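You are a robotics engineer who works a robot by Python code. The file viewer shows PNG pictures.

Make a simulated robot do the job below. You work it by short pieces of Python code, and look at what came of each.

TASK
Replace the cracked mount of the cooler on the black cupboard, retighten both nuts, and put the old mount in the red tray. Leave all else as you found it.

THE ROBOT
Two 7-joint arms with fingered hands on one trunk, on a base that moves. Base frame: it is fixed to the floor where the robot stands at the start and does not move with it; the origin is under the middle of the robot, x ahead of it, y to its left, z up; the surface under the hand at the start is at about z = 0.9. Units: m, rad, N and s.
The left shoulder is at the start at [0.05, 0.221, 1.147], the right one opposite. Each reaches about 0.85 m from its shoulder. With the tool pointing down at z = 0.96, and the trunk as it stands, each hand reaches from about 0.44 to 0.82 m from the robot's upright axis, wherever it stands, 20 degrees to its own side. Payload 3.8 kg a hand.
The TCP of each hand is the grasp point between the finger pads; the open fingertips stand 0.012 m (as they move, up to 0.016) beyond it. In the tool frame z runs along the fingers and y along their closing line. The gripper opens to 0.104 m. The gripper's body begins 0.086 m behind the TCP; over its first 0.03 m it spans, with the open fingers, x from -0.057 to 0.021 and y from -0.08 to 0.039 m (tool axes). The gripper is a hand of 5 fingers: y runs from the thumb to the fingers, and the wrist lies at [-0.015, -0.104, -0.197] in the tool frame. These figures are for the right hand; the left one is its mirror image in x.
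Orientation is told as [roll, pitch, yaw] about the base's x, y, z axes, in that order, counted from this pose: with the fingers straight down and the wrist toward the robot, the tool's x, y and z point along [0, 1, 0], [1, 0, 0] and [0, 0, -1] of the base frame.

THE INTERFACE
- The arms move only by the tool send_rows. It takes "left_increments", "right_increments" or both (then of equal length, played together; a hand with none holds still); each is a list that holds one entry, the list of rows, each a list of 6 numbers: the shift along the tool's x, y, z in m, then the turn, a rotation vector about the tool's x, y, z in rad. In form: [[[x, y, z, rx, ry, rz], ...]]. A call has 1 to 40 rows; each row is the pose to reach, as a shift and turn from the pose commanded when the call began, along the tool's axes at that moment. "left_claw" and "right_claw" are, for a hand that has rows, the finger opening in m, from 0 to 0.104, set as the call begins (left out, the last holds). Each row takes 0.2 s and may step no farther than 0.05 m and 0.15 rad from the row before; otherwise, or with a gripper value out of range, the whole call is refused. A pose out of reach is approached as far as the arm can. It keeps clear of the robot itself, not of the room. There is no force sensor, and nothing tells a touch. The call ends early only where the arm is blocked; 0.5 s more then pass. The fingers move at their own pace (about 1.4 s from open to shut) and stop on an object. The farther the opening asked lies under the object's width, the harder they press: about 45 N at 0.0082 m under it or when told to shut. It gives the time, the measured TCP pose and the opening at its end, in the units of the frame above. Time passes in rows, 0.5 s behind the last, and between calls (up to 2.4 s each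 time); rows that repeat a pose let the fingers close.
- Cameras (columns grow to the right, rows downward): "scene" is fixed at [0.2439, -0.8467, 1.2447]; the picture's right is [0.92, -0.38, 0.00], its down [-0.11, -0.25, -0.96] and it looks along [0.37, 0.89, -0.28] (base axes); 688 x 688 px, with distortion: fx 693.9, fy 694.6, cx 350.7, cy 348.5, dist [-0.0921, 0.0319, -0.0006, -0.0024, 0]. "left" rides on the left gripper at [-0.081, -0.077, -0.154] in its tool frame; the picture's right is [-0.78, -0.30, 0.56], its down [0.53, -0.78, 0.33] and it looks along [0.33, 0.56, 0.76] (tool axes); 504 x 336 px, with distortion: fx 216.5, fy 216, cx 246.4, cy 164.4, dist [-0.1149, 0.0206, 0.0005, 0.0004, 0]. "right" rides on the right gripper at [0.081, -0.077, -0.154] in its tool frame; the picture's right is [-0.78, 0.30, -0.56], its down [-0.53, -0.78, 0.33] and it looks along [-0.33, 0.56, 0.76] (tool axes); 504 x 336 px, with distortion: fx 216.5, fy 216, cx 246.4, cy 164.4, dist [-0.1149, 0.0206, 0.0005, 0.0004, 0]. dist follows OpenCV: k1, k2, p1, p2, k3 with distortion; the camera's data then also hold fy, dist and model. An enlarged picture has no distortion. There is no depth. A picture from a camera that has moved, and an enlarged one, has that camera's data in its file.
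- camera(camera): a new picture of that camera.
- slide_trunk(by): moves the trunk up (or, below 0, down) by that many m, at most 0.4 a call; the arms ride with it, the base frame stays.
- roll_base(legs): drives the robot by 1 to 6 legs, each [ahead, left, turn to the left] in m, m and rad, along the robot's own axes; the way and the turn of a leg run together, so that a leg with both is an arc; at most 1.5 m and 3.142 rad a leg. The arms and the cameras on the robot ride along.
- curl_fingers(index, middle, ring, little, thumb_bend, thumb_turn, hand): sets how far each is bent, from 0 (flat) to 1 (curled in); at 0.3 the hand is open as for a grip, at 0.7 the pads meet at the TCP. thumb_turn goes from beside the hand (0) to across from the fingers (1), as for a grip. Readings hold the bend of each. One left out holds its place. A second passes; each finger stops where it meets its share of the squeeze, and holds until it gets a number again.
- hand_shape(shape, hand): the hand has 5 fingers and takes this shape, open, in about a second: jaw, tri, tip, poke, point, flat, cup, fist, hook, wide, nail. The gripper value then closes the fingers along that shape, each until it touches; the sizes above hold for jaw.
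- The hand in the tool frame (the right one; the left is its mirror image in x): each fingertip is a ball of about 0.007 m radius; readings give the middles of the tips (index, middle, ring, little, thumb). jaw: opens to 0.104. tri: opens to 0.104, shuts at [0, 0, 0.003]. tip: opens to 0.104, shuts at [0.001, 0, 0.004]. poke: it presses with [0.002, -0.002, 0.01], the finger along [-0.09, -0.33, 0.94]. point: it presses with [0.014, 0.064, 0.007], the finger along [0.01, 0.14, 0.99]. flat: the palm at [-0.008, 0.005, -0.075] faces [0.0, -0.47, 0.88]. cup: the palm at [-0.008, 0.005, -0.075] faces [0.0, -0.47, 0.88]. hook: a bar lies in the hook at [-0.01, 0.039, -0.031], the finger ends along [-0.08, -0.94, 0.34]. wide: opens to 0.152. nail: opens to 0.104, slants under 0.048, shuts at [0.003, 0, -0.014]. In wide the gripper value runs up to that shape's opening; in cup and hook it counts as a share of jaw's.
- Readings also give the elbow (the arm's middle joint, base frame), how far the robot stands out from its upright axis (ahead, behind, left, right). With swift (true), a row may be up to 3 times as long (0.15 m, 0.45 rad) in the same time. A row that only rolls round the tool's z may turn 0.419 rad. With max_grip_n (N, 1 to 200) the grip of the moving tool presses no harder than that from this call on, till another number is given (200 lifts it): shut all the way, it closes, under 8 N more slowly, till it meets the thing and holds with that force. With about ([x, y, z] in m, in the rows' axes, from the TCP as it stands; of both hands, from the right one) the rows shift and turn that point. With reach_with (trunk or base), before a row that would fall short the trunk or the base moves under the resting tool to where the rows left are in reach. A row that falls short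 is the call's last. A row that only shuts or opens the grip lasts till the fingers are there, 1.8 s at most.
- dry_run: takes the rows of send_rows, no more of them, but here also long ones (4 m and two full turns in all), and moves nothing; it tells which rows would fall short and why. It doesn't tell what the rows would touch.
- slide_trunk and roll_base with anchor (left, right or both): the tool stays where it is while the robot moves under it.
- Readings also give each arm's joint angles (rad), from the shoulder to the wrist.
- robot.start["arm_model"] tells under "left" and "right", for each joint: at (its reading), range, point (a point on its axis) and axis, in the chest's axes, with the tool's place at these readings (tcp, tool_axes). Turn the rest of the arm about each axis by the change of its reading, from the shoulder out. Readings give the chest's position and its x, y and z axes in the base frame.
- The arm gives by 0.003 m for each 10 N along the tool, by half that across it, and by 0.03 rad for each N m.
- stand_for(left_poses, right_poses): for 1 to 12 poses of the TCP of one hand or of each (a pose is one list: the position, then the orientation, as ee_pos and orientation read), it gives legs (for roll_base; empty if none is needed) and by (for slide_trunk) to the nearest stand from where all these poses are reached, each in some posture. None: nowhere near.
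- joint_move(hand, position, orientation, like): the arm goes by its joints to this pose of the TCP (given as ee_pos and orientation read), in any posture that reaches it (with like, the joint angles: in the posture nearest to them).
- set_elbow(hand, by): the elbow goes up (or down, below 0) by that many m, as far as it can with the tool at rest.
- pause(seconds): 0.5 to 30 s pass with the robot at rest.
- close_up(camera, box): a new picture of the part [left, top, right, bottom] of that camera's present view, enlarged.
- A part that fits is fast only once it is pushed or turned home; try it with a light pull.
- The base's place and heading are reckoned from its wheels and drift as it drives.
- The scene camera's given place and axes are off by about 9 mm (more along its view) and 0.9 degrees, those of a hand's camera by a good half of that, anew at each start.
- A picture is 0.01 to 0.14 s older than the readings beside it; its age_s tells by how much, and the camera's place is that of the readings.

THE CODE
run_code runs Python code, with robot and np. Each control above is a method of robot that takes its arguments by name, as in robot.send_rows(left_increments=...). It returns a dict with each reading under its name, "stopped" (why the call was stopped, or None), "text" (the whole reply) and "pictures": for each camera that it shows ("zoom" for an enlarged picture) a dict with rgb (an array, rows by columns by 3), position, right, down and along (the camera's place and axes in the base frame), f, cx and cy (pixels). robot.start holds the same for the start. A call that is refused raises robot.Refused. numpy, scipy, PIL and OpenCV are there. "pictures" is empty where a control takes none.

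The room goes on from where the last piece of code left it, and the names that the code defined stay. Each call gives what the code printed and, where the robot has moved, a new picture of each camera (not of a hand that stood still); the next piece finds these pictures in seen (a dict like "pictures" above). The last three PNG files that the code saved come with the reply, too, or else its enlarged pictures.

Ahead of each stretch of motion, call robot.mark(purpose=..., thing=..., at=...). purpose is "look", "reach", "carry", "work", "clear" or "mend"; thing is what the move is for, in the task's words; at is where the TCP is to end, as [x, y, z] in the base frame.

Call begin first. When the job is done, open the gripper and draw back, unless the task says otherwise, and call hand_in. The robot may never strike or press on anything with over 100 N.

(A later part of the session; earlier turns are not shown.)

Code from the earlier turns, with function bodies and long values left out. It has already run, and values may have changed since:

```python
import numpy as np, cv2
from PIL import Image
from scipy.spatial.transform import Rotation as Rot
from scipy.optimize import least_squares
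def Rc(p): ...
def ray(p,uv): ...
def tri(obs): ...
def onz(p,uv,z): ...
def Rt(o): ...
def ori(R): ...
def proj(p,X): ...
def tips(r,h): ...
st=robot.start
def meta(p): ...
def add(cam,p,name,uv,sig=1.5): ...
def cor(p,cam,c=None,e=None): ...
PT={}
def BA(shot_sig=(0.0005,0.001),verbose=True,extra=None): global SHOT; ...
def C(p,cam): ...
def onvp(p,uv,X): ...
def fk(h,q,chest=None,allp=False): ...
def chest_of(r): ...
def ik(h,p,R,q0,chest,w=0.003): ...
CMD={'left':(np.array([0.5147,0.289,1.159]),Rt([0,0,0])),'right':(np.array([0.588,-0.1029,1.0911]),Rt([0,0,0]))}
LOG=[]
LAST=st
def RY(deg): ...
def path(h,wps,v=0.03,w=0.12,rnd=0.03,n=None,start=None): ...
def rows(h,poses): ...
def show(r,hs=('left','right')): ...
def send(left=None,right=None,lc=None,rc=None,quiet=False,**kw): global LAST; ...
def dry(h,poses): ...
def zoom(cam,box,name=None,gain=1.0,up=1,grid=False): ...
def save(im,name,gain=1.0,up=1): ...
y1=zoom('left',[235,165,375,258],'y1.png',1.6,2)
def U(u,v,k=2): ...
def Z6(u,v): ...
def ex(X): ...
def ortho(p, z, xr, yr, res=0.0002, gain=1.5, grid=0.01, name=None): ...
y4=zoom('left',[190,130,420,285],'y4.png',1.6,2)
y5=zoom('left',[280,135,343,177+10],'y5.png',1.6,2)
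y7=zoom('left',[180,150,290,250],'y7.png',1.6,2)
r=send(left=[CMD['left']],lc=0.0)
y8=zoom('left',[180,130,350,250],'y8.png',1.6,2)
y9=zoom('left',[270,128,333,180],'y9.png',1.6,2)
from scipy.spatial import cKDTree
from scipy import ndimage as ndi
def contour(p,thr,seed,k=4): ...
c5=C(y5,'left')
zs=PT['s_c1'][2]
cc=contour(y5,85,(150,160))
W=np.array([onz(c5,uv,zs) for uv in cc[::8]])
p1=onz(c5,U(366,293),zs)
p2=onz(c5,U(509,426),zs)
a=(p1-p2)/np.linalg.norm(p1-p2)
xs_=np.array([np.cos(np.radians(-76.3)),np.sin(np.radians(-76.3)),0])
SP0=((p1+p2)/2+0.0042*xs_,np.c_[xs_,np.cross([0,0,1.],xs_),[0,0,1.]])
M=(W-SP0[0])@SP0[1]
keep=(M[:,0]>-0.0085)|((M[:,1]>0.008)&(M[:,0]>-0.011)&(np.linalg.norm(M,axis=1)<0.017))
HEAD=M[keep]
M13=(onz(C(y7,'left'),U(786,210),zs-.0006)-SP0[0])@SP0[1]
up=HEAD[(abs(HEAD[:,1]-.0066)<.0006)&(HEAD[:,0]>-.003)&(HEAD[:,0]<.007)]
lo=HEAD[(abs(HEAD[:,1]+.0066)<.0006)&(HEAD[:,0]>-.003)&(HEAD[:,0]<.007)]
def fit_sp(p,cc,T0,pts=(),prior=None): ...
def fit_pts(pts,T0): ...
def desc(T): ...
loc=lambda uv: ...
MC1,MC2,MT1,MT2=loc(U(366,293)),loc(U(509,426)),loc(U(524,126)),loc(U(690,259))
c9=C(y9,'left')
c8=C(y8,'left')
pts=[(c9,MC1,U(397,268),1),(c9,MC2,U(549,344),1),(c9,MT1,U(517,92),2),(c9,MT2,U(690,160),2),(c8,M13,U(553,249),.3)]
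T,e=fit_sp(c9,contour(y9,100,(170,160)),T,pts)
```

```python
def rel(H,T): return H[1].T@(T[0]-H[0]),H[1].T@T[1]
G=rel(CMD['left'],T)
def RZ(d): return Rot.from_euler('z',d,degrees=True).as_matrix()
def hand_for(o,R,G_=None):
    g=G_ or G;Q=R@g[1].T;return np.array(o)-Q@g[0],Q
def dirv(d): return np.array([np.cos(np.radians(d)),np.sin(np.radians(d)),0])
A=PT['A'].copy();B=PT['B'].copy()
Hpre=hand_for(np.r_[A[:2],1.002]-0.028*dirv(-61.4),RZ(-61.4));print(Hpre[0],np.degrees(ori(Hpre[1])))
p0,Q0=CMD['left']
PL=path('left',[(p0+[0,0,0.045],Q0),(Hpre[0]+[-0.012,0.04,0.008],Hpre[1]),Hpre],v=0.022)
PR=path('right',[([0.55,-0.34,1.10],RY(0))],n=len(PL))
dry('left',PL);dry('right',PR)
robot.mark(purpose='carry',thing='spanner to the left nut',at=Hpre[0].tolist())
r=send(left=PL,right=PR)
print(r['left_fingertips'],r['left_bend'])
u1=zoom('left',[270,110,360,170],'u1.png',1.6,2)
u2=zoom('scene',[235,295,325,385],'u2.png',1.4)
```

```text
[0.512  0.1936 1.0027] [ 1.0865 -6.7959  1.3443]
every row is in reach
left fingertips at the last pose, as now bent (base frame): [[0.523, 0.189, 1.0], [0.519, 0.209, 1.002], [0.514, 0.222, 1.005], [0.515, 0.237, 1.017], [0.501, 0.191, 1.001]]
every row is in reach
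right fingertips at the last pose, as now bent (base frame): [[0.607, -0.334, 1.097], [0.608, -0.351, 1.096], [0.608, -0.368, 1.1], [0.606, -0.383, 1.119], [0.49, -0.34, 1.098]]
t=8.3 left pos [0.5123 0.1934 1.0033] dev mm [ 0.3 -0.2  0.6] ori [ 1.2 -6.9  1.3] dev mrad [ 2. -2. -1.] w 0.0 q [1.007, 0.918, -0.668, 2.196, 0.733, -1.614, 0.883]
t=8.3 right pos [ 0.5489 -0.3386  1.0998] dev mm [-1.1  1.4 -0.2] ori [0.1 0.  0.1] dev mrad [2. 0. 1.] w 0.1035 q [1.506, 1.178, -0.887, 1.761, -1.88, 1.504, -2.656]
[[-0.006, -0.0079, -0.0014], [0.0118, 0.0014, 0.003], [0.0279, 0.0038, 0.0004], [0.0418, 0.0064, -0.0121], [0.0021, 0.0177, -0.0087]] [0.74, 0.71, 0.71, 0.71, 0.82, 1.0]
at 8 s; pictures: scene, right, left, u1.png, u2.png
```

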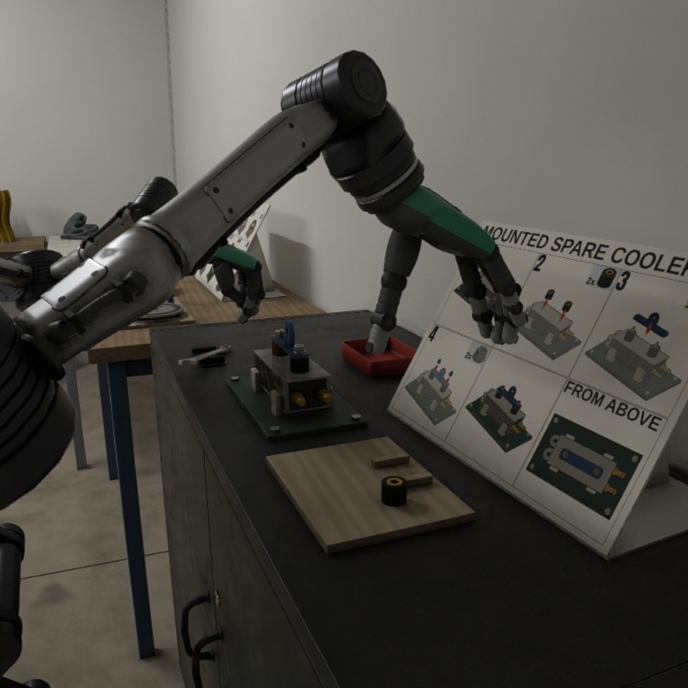

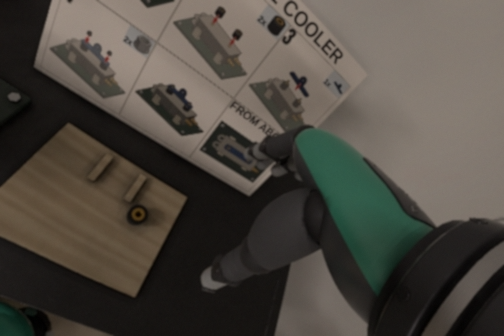

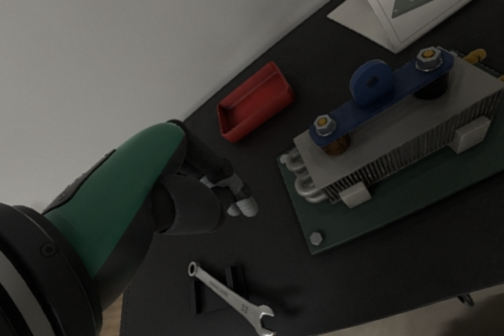

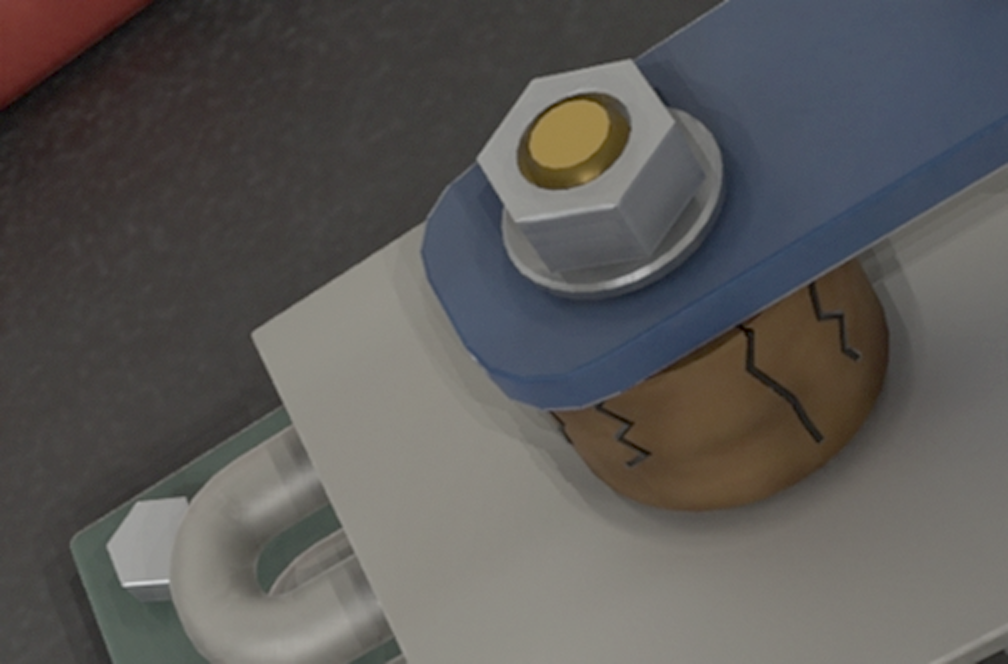

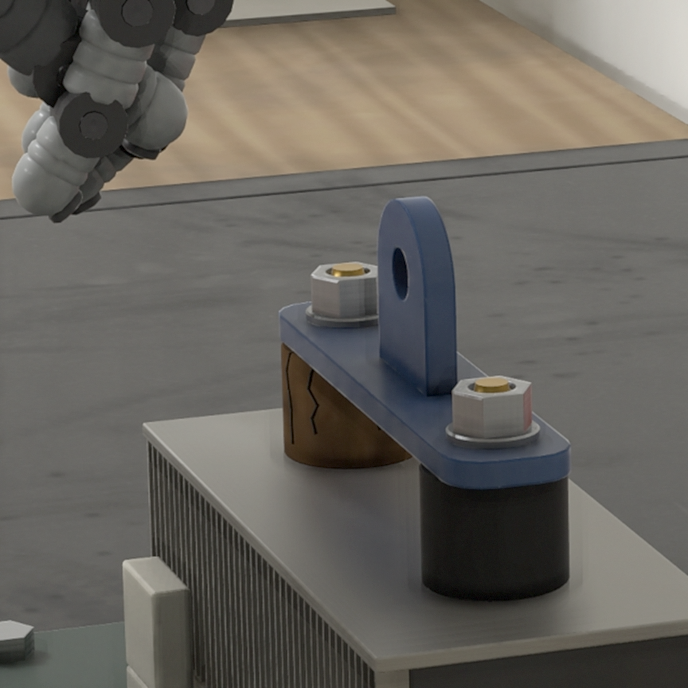

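```python
u3=zoom('left',[170,250,295,336],'u3.png',1.8,2)
u4=zoom('scene',[165,315,245,395],'u4.png',1.8)
u5=zoom('scene',[200,240,280,330],'u5.png',1.6)
```

```text
at 8 s; pictures: u3.png, u4.png, u5.png
```

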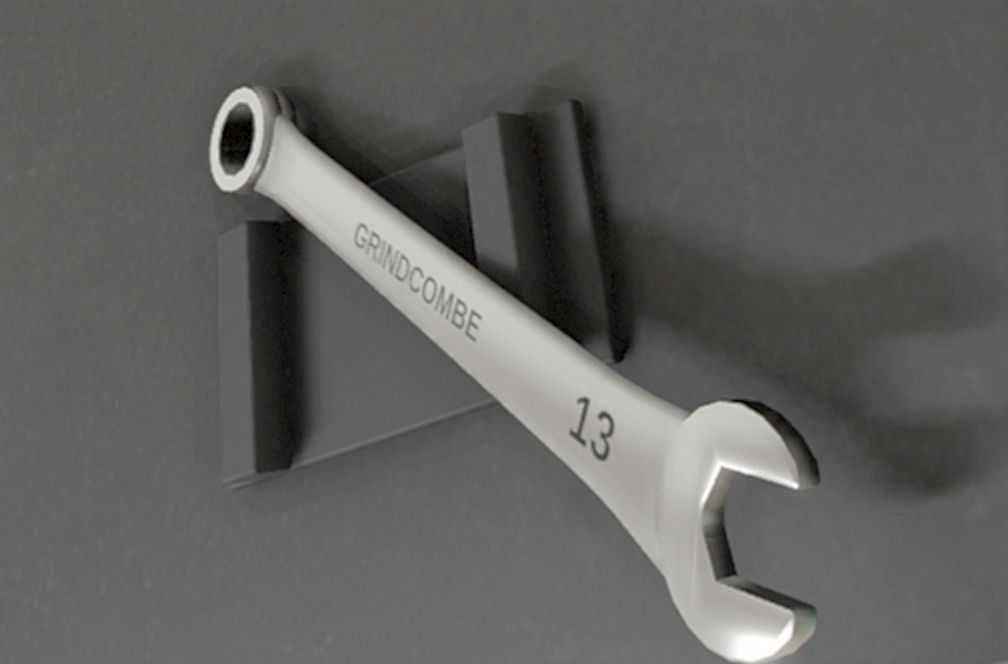

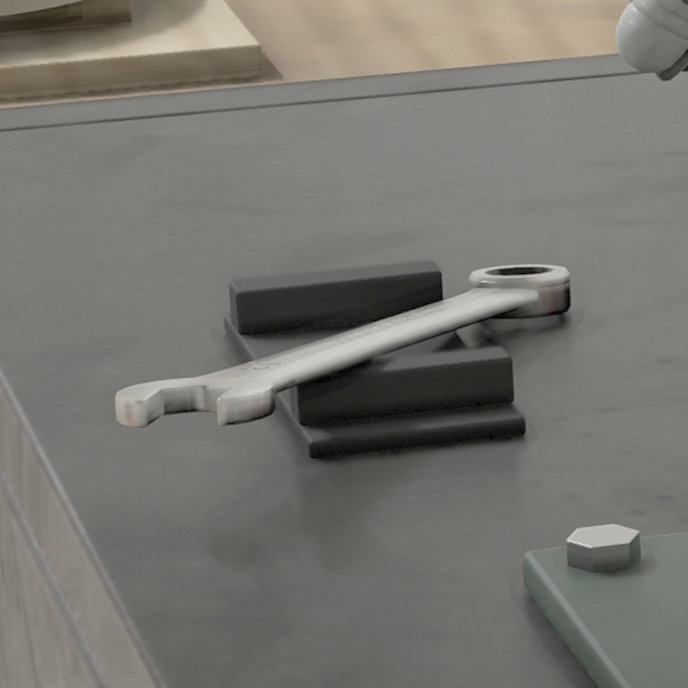

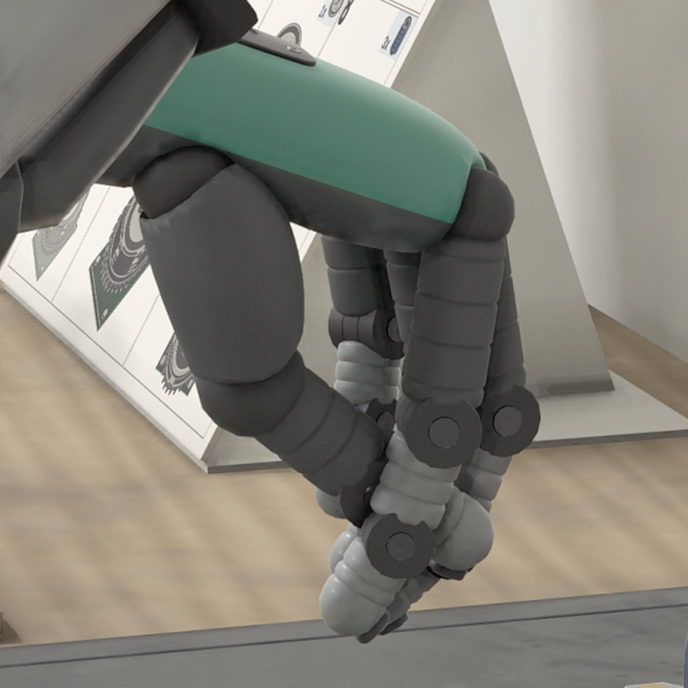

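```python
add('left',u1,'A',U(568,135),1.5);add('left',u1,'c_fl',U(252,332),1.5)
add('scene',u2,'A',(347,267),1.5);add('scene',u2,'B',(492,384),1.5);add('scene',u2,'c_nl',(143,425),1.5)
add('scene',u4,'nl',(603,535),1.5);add('scene',u4,'h_1',(511,355),3);add('scene',u4,'h_2',(441,270),3);add('scene',u4,'h_b1',(311,446),2)
add('left',u3,'h_1',U(497,113),1.5);add('left',u3,'h_b1',U(619,359),2);add('left',u3,'h_b2',U(226,485),2)
u6=zoom('left',[395,35,460,85],'u6.png',1.6,2)
u7=zoom('right',[50,110,200,300],'u7.png',1.6,2)
u8=zoom('scene',[255,420,490,570],'u8.png',1.4,1.5)
```

```text
at 8 s; pictures: u6.png, u7.png, u8.png
```

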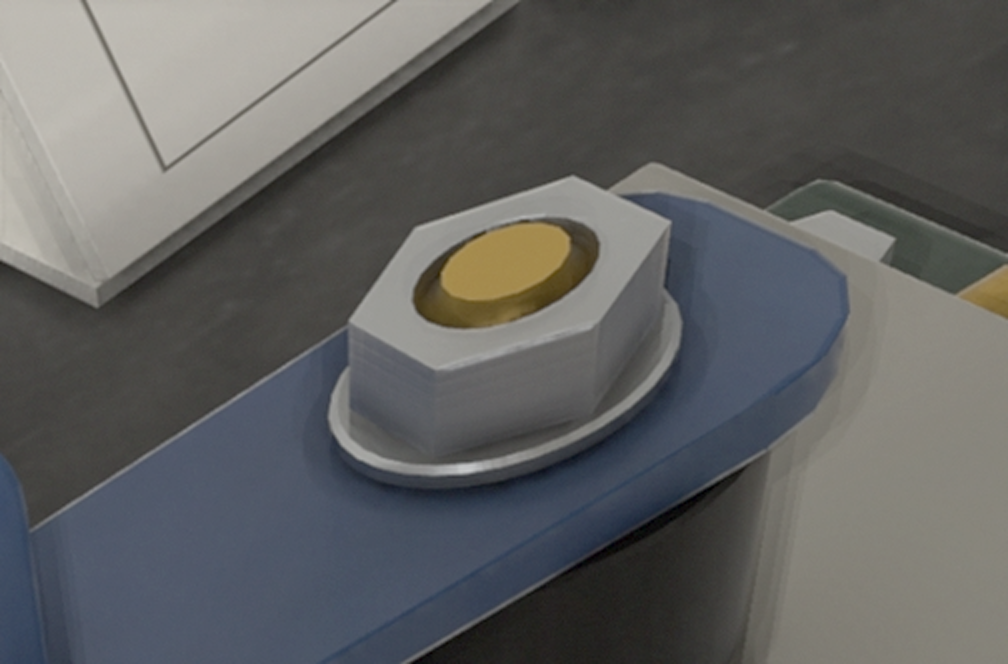

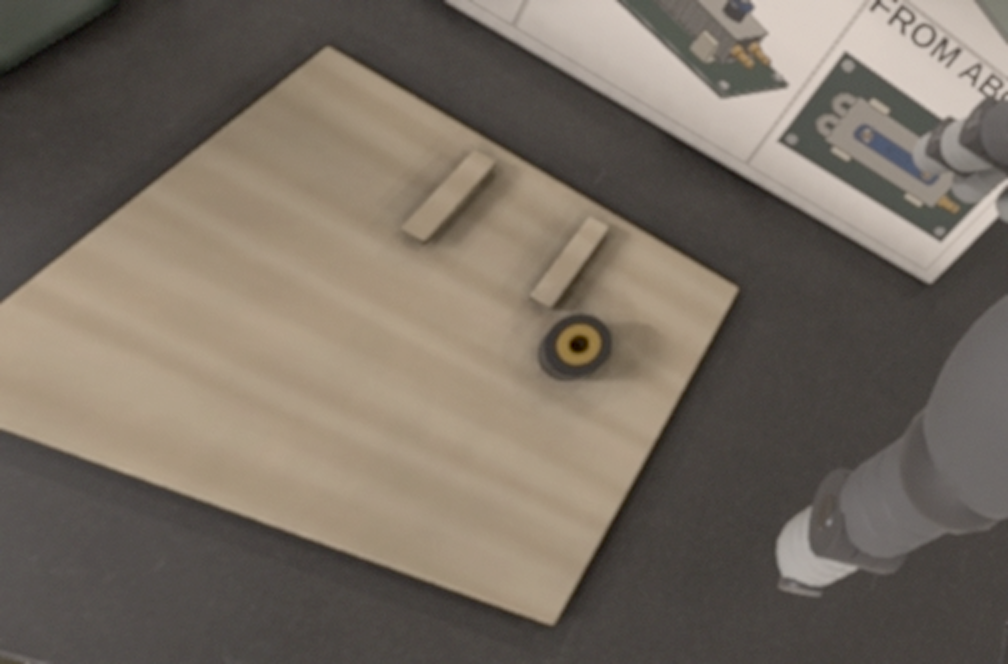

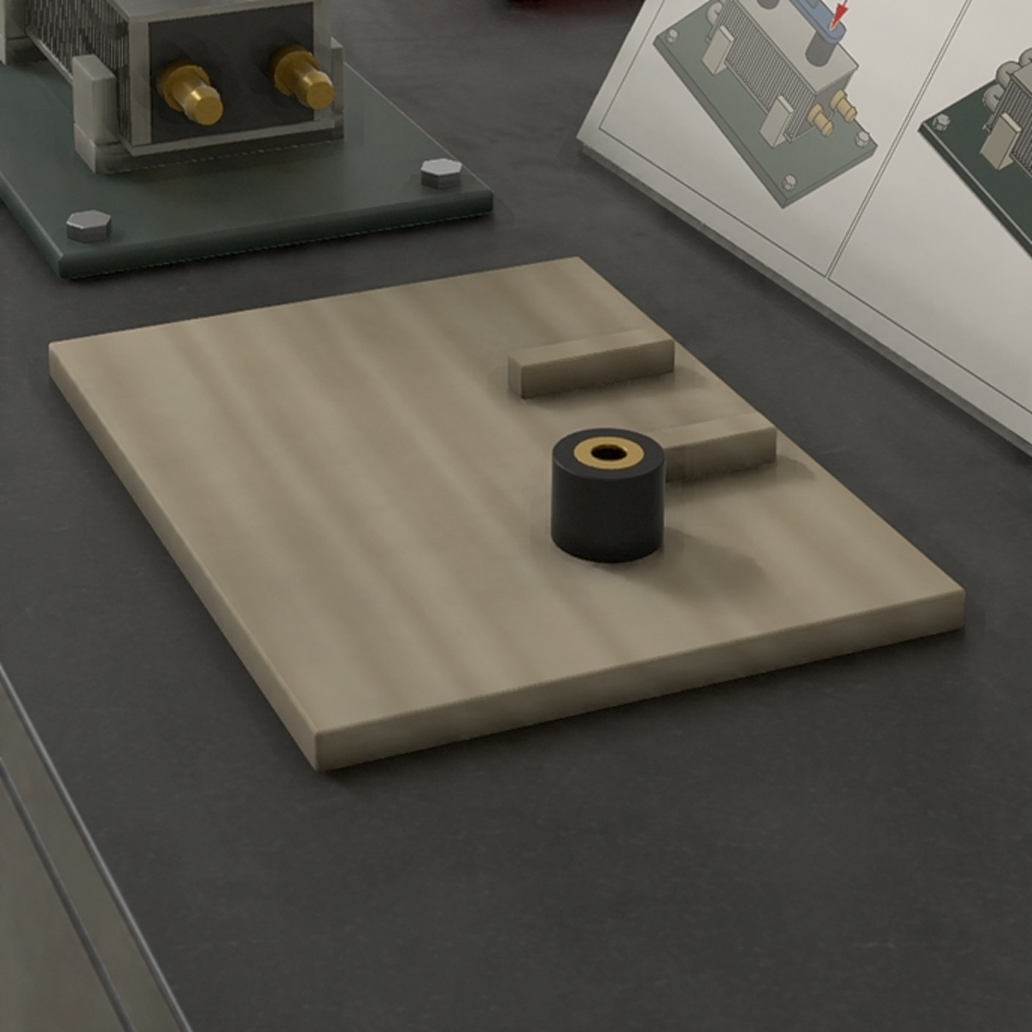

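```python
add('left',u6,'B',U(505,261),2);add('left',u6,'sheet',U(98,286),3)
add('right',u7,'new',U(579,344),.7);add('right',u7,'bfl',U(328,45),1);add('right',u7,'bfr',U(739,288),1);add('right',u7,'bnr',U(553,625),1)
add('scene',u8,'bfr',U(965,590,1.5),1);add('scene',u8,'bnr',U(318,733,1.5),1)
add('right',u7,'r1',U(424,241),1);add('scene',u8,'r1',U(521,364,1.5),1);add('right',u7,'r2',U(609,225),1);add('scene',u8,'r2',U(776,428,1.5),1)
def ex2(X): return ex(X)+[(X['bfl'][2]-X['bfr'][2])/.0002,(X['bfl'][2]-X['bnr'][2])/.0002,(X['bfl'][2]-X['bnl'][2])/.0002,(X['r1'][2]-X['r2'][2])/.0002]
BA(extra=ex2)
c3_,c4_=C(u3,'left'),C(u4,'scene')
ring=tri([(c3_,U(238,139)),(c4_,(520,271))]);print('ring',ring)
pts=[(c3_,MC1,U(723,466),1),(c3_,MC2,U(718,581),1),(c3_,MT1,U(803,489),2),(c3_,MT2,U(797,615),2),(c3_,M13,U(592,428),.5),(c4_,M13,(258,364),2),(c4_,MC2,(163,389),2),(c4_,MT1,(219,399),2)]
MG=(PT['s_G']-SP0[0])@SP0[1];pts.append((c3_,MG,U(361,238),.5))
T1=fit_pts(pts,(np.array([0.43,0.25,0.93]),RZ(-115)));print(desc(T1),[np.round(proj(p,T1[0]+T1[1]@m)[0]-u,1) for p,m,u,s in pts])
print('ring local',(ring[0]-T1[0])@T1[1])
HX=RZ(165)@[1,0,0]
print(M13/np.linalg.norm(M13),MG/np.linalg.norm(MG),HX)
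for s in np.arange(0,0.16,0.01): print(round(s,3),T1[0]+T1[1]@(s*HX+[0,0,-0.0026]))
```

```text
scene [ 0.0027 -0.0107 -0.0171  0.0003  0.0152  0.002 ] sd [0.0024 0.0019 0.0029 0.002  0.0024 0.0021]
left [ 0.0021  0.0011  0.0012 -0.0048 -0.0007 -0.0045] sd [0.0008 0.0007 0.0011 0.0022 0.0025 0.0019]
right [ 0.0053 -0.0027  0.0038 -0.0001  0.0087 -0.0087] sd [0.0014 0.0013 0.0011 0.0034 0.0036 0.0027]
A [0.5428 0.1034 1.0009] sd [0.0006 0.0007 0.0007]
B [0.5411 0.0136 1.0008] sd [0.0007 0.0008 0.0007]
bfl [ 0.6084 -0.1288  0.9094] sd [0.001  0.0012 0.0009]
bfr [ 0.6047 -0.3381  0.9094] sd [0.0013 0.0014 0.001 ]
bnl [ 0.4486 -0.1258  0.9094] sd [0.001  0.0012 0.0009]
bnr [ 0.445  -0.3354  0.9094] sd [0.0013 0.0013 0.001 ]
c_fl [0.5769 0.1376 0.9632] sd [0.0008 0.0008 0.0008]
c_nl [0.5101 0.1388 0.9632] sd [0.0007 0.0008 0.0008]
fl [0.6011 0.1694 0.9126] sd [0.0008 0.0008 0.0008]
fr [ 0.5972 -0.0544  0.9126] sd [0.0008 0.001  0.0008]
h_1 [0.4977 0.2901 0.9134] sd [0.0007 0.0007 0.0011]
h_2 [0.4989 0.3602 0.9134] sd [0.0008 0.0008 0.0011]
h_b1 [0.4544 0.2807 0.9022] sd [0.0007 0.0007 0.0011]
h_b2 [0.4564 0.3807 0.9022] sd [0.0008 0.0009 0.0011]
new [ 0.5397 -0.2833  0.9319] sd [0.0011 0.0012 0.0009]
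nl [0.4869 0.1714 0.9126] sd [0.0007 0.0007 0.0008]
nr [ 0.4826 -0.0524  0.9126] sd [0.0009 0.001  0.0008]
r1 [ 0.5519 -0.209   0.92  ] sd [0.0011 0.0013 0.001 ]
r2 [ 0.5955 -0.2663  0.92  ] sd [0.0012 0.0014 0.001 ]
s_13 [0.4749 0.2867 0.9178] sd [0.0008 0.0007 0.0014]
s_G [0.477  0.3573 0.9179] sd [0.0008 0.0009 0.0014]
s_c1 [0.4817 0.2604 0.9185] sd [0.0008 0.0007 0.0013]
s_c2 [0.4688 0.2573 0.9185] sd [0.0008 0.0007 0.0013]
sheet [ 0.657  -0.0295  0.9045] sd [0.0009 0.0011 0.001 ]
t_fl [0.796  0.2463 0.9291] sd [0.0018 0.0018 0.0017]
t_fr [0.7912 0.1132 0.9299] sd [0.0027 0.0014 0.0027]
t_nl [0.7041 0.2481 0.9284] sd [0.0015 0.0017 0.0016]
t_nr [0.7015 0.115  0.9294] sd [0.0012 0.0012 0.0013]
rms 0.5087360234313032 [('right', 'A', [2.1, -0.4])]
ring (array([0.5173, 0.3663, 0.9094]), [0.0004, 0.0004])
centre [0.4259 0.2464 0.9269] roll 0.3 pitch -7.3 mouth -112.2 [array([-0.6, -0.3]), array([-1.1, -0.4]), array([-1.9, -2.1]), array([-0.5, -0.4]), array([1. , 0.5]), array([-0.1,  2.6]), array([-0.5, -2.1]), array([ 0.2, -0.4]), array([-0.4, -0.3])]
ring local [-0.1466  0.0392  0.001 ]
[-0.9807  0.1944 -0.0188] [-0.9698  0.2438 -0.0104] [-0.9659  0.2588  0.    ]
0.0 [0.4258 0.2461 0.9244]
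0.01 [0.4318 0.254  0.9231]
0.02 [0.4378 0.2619 0.9219]
0.03 [0.4438 0.2697 0.9207]
0.04 [0.4499 0.2776 0.9195]
0.05 [0.4559 0.2855 0.9183]
0.06 [0.4619 0.2934 0.917 ]
0.07 [0.4679 0.3013 0.9158]
0.08 [0.474  0.3092 0.9146]
0.09 [0.48   0.3171 0.9134]
0.1 [0.486  0.325  0.9122]
0.11 [0.492  0.3329 0.9109]
0.12 [0.498  0.3408 0.9097]
0.13 [0.5041 0.3487 0.9085]
0.14 [0.5101 0.3565 0.9073]
0.15 [0.5161 0.3644 0.9061]
at 8 s; pictures: none, as the robot has not moved
```

```python
def grasp_sp(T,s,al=-5,be=-3,dz=0.0034):
    e1=T[1]@HX;n=T[1][:,2]
    Q=np.c_[e1,np.cross(-n,e1),-n]@Rot.from_euler('xy',[al,be],degrees=True).as_matrix()
    return T[0]+s*e1+n*(-0.0026+dz),Q
T1r=(T1[0]+[0,0,0.0],T1[1])
Hg=grasp_sp(T1r,0.100);print(Hg[0],np.degrees(ori(Hg[1])))
PL=path('left',[(Hg[0]+[0,-0.005,0.075],Hg[1]),Hg],v=0.02,rnd=0.04)
dry('left',PL)
robot.mark(purpose='mend',thing='spanner',at=Hg[0].tolist())
r=send(left=PL,lc=0.025)
print(r['left_fingertips'],r['left_bend']);print(tips(r,'left'))
v1=zoom('left',[180,110,370,250],'v1.png',1.8,2)
v2=zoom('scene',[165,305,255,395],'v2.png',1.8)
```

```text
[0.4861 0.3254 0.9155] [-10.083   -7.0989 -36.2042]
every row is in reach
left fingertips at the last pose, as now bent (base frame): [[0.476, 0.327, 0.917], [0.494, 0.334, 0.911], [0.505, 0.346, 0.912], [0.515, 0.358, 0.921], [0.501, 0.319, 0.927]]
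t=11.1 left pos [0.4863 0.3249 0.9177] dev mm [ 0.2 -0.5  2.2] ori [-10.2  -7.2 -36. ] dev mrad [-2.  0.  4.] w 0.0241 q [0.417, 1.436, -0.339, 1.827, 1.913, -0.888, -0.461]
[[-0.0059, 0.0186, 0.0042], [0.0107, 0.0192, 0.004], [0.0283, 0.0203, 0.0008], [0.0414, 0.0226, -0.0114], [-0.0012, -0.0195, 0.0031]] [0.61, 0.61, 0.6, 0.6, 0.61, 1.0]
[[0.4977 0.3085 0.917 ]
 [0.5081 0.3212 0.9143]
 [0.5195 0.3351 0.9145]
 [0.5292 0.3466 0.9244]
 [0.4699 0.3347 0.9125]]
at 11 s; pictures: scene, left, v1.png, v2.png
```

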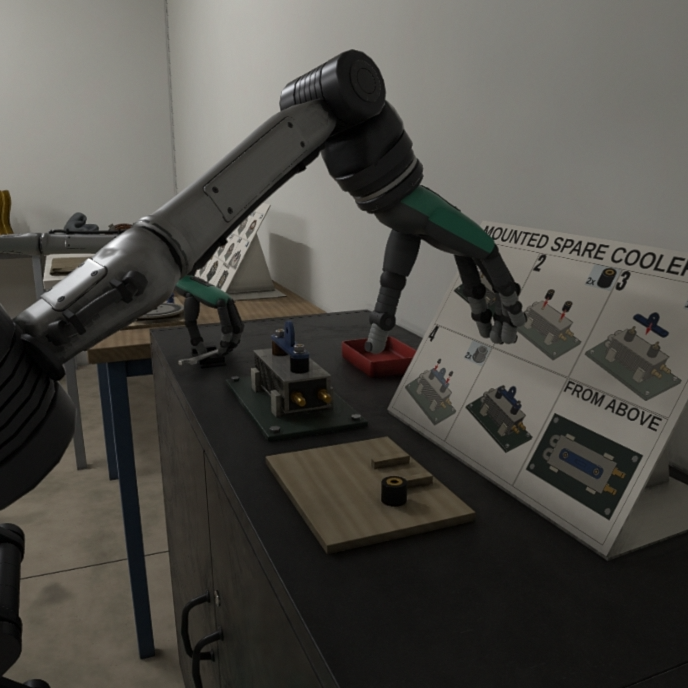

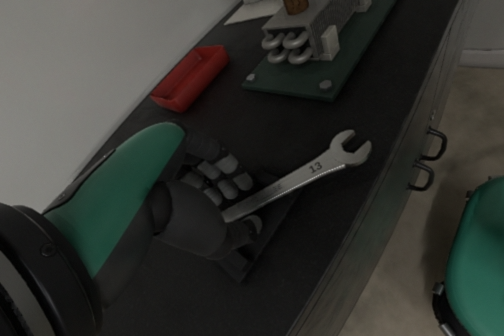

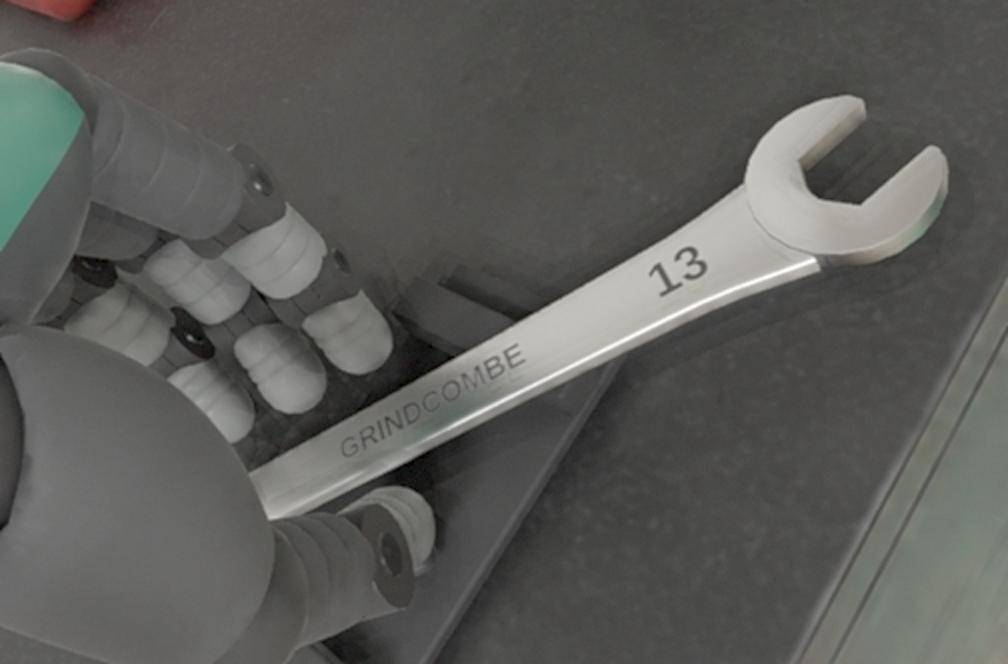

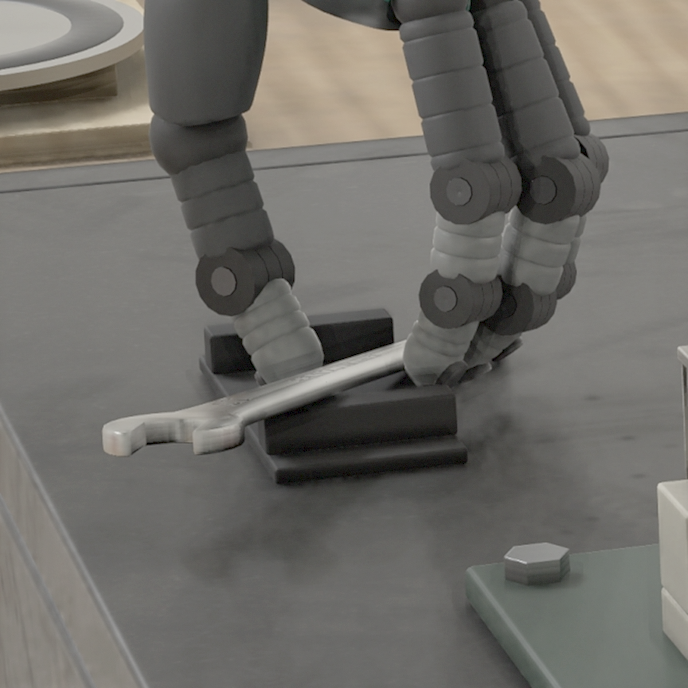

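```python
CAMOFF={'left':np.array([-0.081,-0.077,-0.154]),'right':np.array([0.081,-0.077,-0.154])}
def campose(p,h):
    Q0=Rt(st[h+'_orientation']);rc=Q0.T@Rc(st['pictures'][h]);Q=Rc(p)@rc.T
    return np.array(p['position'])-Q@CAMOFF[h],Q
print('cam',campose(v1,'left')[0],'fk',fk('left',LAST['left_joint angles'],chest_of(LAST))[0],'cmd',CMD['left'][0])
for (rr,cm),p in zip(LOG,[y1,y4,y8,u1,v1]): print((campose(p,'left')[0]-cm['left'][0])*1000,(np.array(rr['left_ee_pos'])-cm['left'][0])*1000,(fk('left',rr['left_joint angles'],chest_of(rr))[0]-cm['left'][0])*1000)
def overlay(p,cam,name,balls=(),lines=(),dots=(),gain=1.7,up=1):
    c=C(p,cam);im=(255*(p['rgb']/255.)**(1/gain)).astype(np.uint8)
    if up!=1: im=cv2.resize(im,None,fx=up,fy=up,interpolation=cv2.INTER_CUBIC)
    f=lambda X:((proj(c,X)+.5)*up-.5)
    for X in balls:
        a=np.linspace(0,2*np.pi,40);d=X-c['position'];d/=np.linalg.norm(d);e1=np.cross(d,[0,0,1.]);e1/=np.linalg.norm(e1);e2=np.cross(d,e1)
        cv2.polylines(im,[np.round(f(X+.007*(np.outer(np.cos(a),e1)+np.outer(np.sin(a),e2)))*16).astype(np.int32)],True,(255,0,0),1,cv2.LINE_AA,4)
    for L in lines: cv2.polylines(im,[np.round(f(np.array(L))*16).astype(np.int32)],False,(0,255,0),1,cv2.LINE_AA,4)
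    for X in dots:
        for u in f(X): cv2.circle(im,tuple(np.round(u).astype(int).tolist()),1,(255,255,0),-1)
    Image.fromarray(im).save(name)
HY=np.cross([0,0,1.],HX)
def sp_lines(T): return [[T[0]+T[1]@(s*HX+k*.006*HY+[0,0,z]) for s in(0.04,0.13)] for k in(-1,1) for z in(-.0006,-.0046)]
overlay(v2,'scene','v2o.png',tips(LAST,'left'),sp_lines(T1),[T1[0]+HEAD@T1[1].T],up=1.5)
overlay(v1,'left','v1o.png',tips(LAST,'left'),sp_lines(T1),[T1[0]+HEAD@T1[1].T],up=2)
```

```text
cam [0.4866 0.325  0.9194] fk [0.4858 0.3257 0.9196] cmd [0.4861 0.3254 0.9155]
[-0.3851 -0.0081  1.0532] [-0.5  0.7  0.8] [-1.0602  0.5734  1.1388]
[-0.1387 -1.2735  0.1654] [-0.4  0.4 -0.6] [-1.2638 -0.3316  0.0179]
[ 0.5279 -0.5603  0.1629] [-0.6 -0.2  0.4] [-0.6932 -0.4684  0.9125]
[ 1.0177 -0.8986 -1.207 ] [ 0.2748 -0.2397  0.5949] [-0.8571 -1.0289  0.8983]
[ 0.4273 -0.3682  3.8908] [ 0.1562 -0.4907  2.1709] [-0.2939  0.3587  4.1026]
at 11 s; pictures: v2o.png, v1o.png
```

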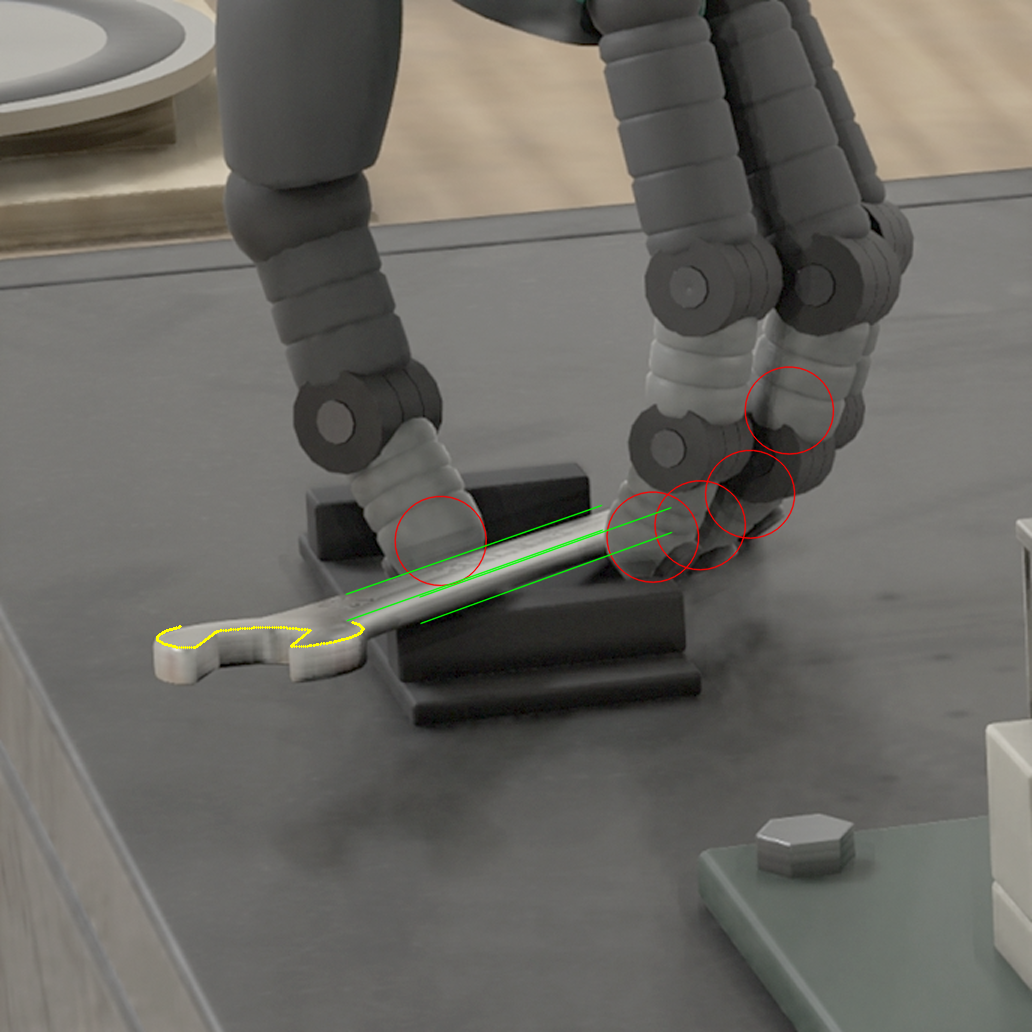

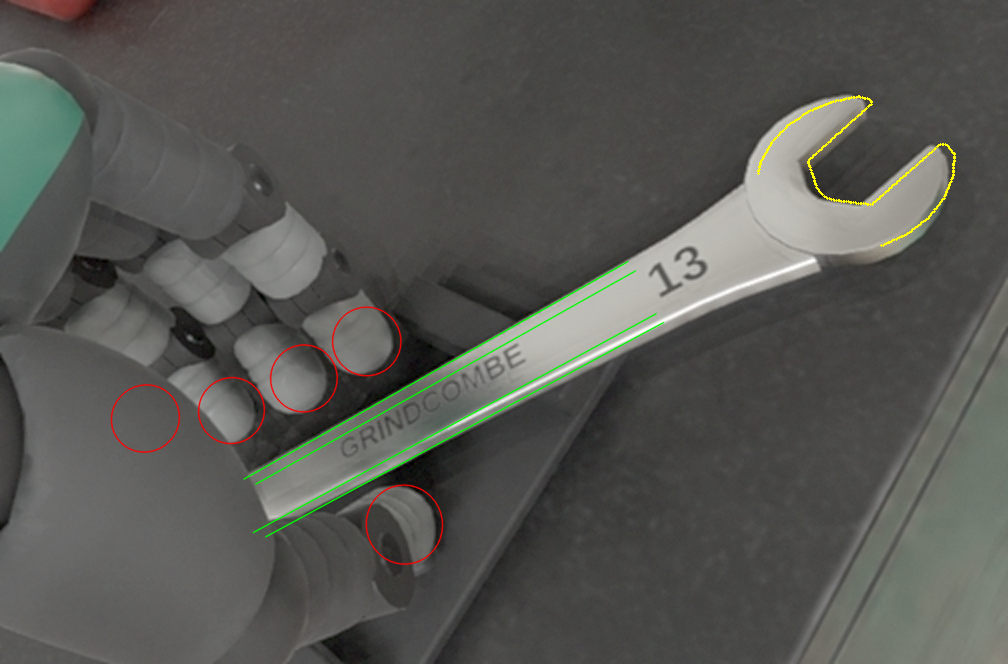

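```python
print(LAST['text'])
v3=zoom('left',[180,110,370,250],'v3.png',1.8,2)
print(campose(v3,'left')[0],campose(seen['left'],'left')[0],v3['age_s'],v1['age_s'])
v4=zoom('scene',[185,325,250,380])
overlay(v4,'scene','v4o.png',tips(LAST,'left')[[0,4]],[],[],gain=2.2,up=1.5)
```

```text
t: 11.1
left_ee_pos: [0.4863, 0.3249, 0.9177]
left_orientation: [-0.178, -0.125, -0.628]
left_grip_width: 0.0241
left_shape: jaw
left_bend: [0.61, 0.61, 0.6, 0.6, 0.61, 1.0]
left_fingertips: [[-0.0059, 0.0186, 0.0042], [0.0107, 0.0192, 0.004], [0.0283, 0.0203, 0.0008], [0.0414, 0.0226, -0.0114], [-0.0012, -0.0195, 0.0031]]
left_joint angles: [0.417, 1.436, -0.339, 1.827, 1.913, -0.888, -0.461]
left_elbow: [0.0914, 0.5088, 1.1052]
right_ee_pos: [0.5489, -0.3407, 1.0994]
right_orientation: [0.0, 0.0, 0.001]
right_grip_width: 0.1035
right_shape: jaw
right_bend: [0.3, 0.3, 0.3, 0.3, 0.3, 0.97]
right_fingertips: [[0.0059, 0.0579, 0.0022], [-0.011, 0.0593, 0.004], [-0.028, 0.0591, 0.0002], [-0.0435, 0.0579, -0.0188], [-0.0001, -0.0586, 0.0023]]
right_joint angles: [1.51, 1.178, -0.887, 1.761, -1.881, 1.508, -2.656]
right_elbow: [0.1843, -0.4823, 1.1398]
left joints allow a turn about the tool's z of: [2.618, -3.142]
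trunk travel left (down, up): [-0.225, 0.231]
robot x, y, heading: [-0.0016, 0.0003, 0.001]
stands out: [0.624, 0.316, 0.573, 0.555]
chest position: [0.0102, 0.0006, 1.1529]
chest axes: [[0.9902, 0.0001, -0.1398], [-0.0001, 1.0, 0.0002], [0.1398, -0.0002, 0.9902]]
[0.4866 0.325  0.9194] [0.4866 0.325  0.9194] 0.053 0.053
at 11 s; pictures: v3.png, v4o.png
```

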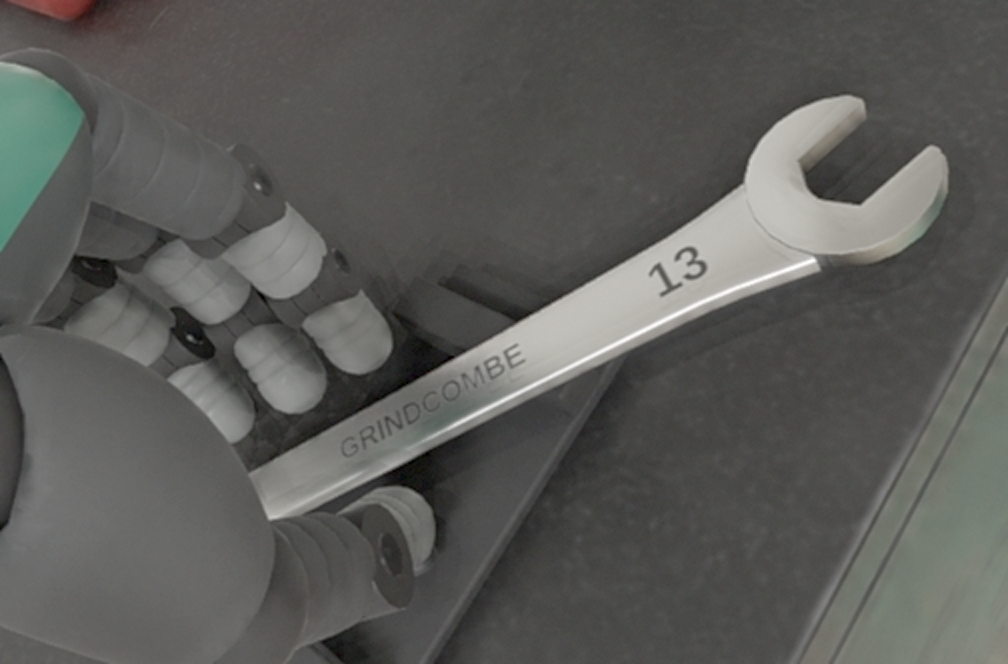

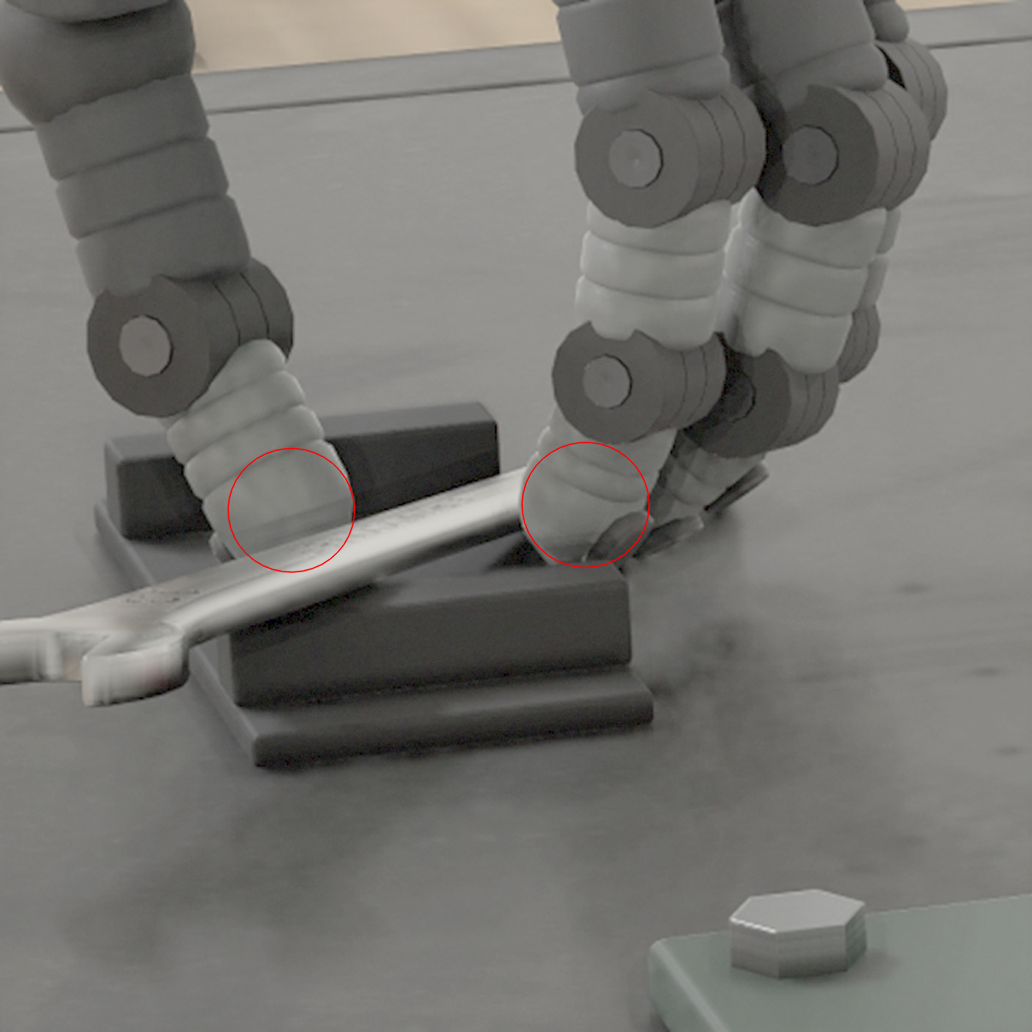

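```python
Hg=grasp_sp(T1r,0.100,al=-2.7,dz=0.0041)
send(left=[Hg])
r=send(left=[Hg],lc=0.009)
print(r['left_fingertips'],r['left_bend']);print((tips(r,'left')-T1[0])@T1[1]@np.c_[HX,HY,[0,0,1.]])
v5=zoom('left',[180,110,380,250],'v5.png',1.8,2)
v6=zoom('scene',[165,305,255,395])
overlay(v6,'scene','v6o.png',[],sp_lines(T1),[T1[0]+HEAD@T1[1].T],up=1.5)
```

```text
t=11.7 left pos [0.487  0.3246 0.9178] dev mm [ 0.8 -0.9  1.6] ori [-10.1  -4.5 -36.4] dev mrad [3. 5. 3.] w 0.0248 q [0.482, 1.389, -0.363, 1.817, 1.831, -0.974, -0.403]
t=13.1 left pos [0.4868 0.3251 0.9182] dev mm [ 0.6 -0.4  2. ] ori [-10.   -4.6 -36.4] dev mrad [4. 3. 3.] w 0.0085 q [0.478, 1.393, -0.361, 1.817, 1.836, -0.97, -0.408]
[[-0.0058, 0.0096, 0.0039], [0.0104, 0.0102, 0.0026], [0.0285, 0.0088, 0.0008], [0.0428, 0.0079, -0.0117], [-0.0004, -0.0133, 0.0033]] [0.67, 0.68, 0.69, 0.7, 0.66, 1.0]
[[ 0.0939 -0.0106  0.0003]
 [ 0.1102 -0.0111  0.0008]
 [ 0.1283 -0.0095  0.0016]
 [ 0.1432 -0.008   0.0133]
 [ 0.0992  0.0123 -0.0004]]
at 13 s; pictures: scene, left, v5.png, v6o.png
```

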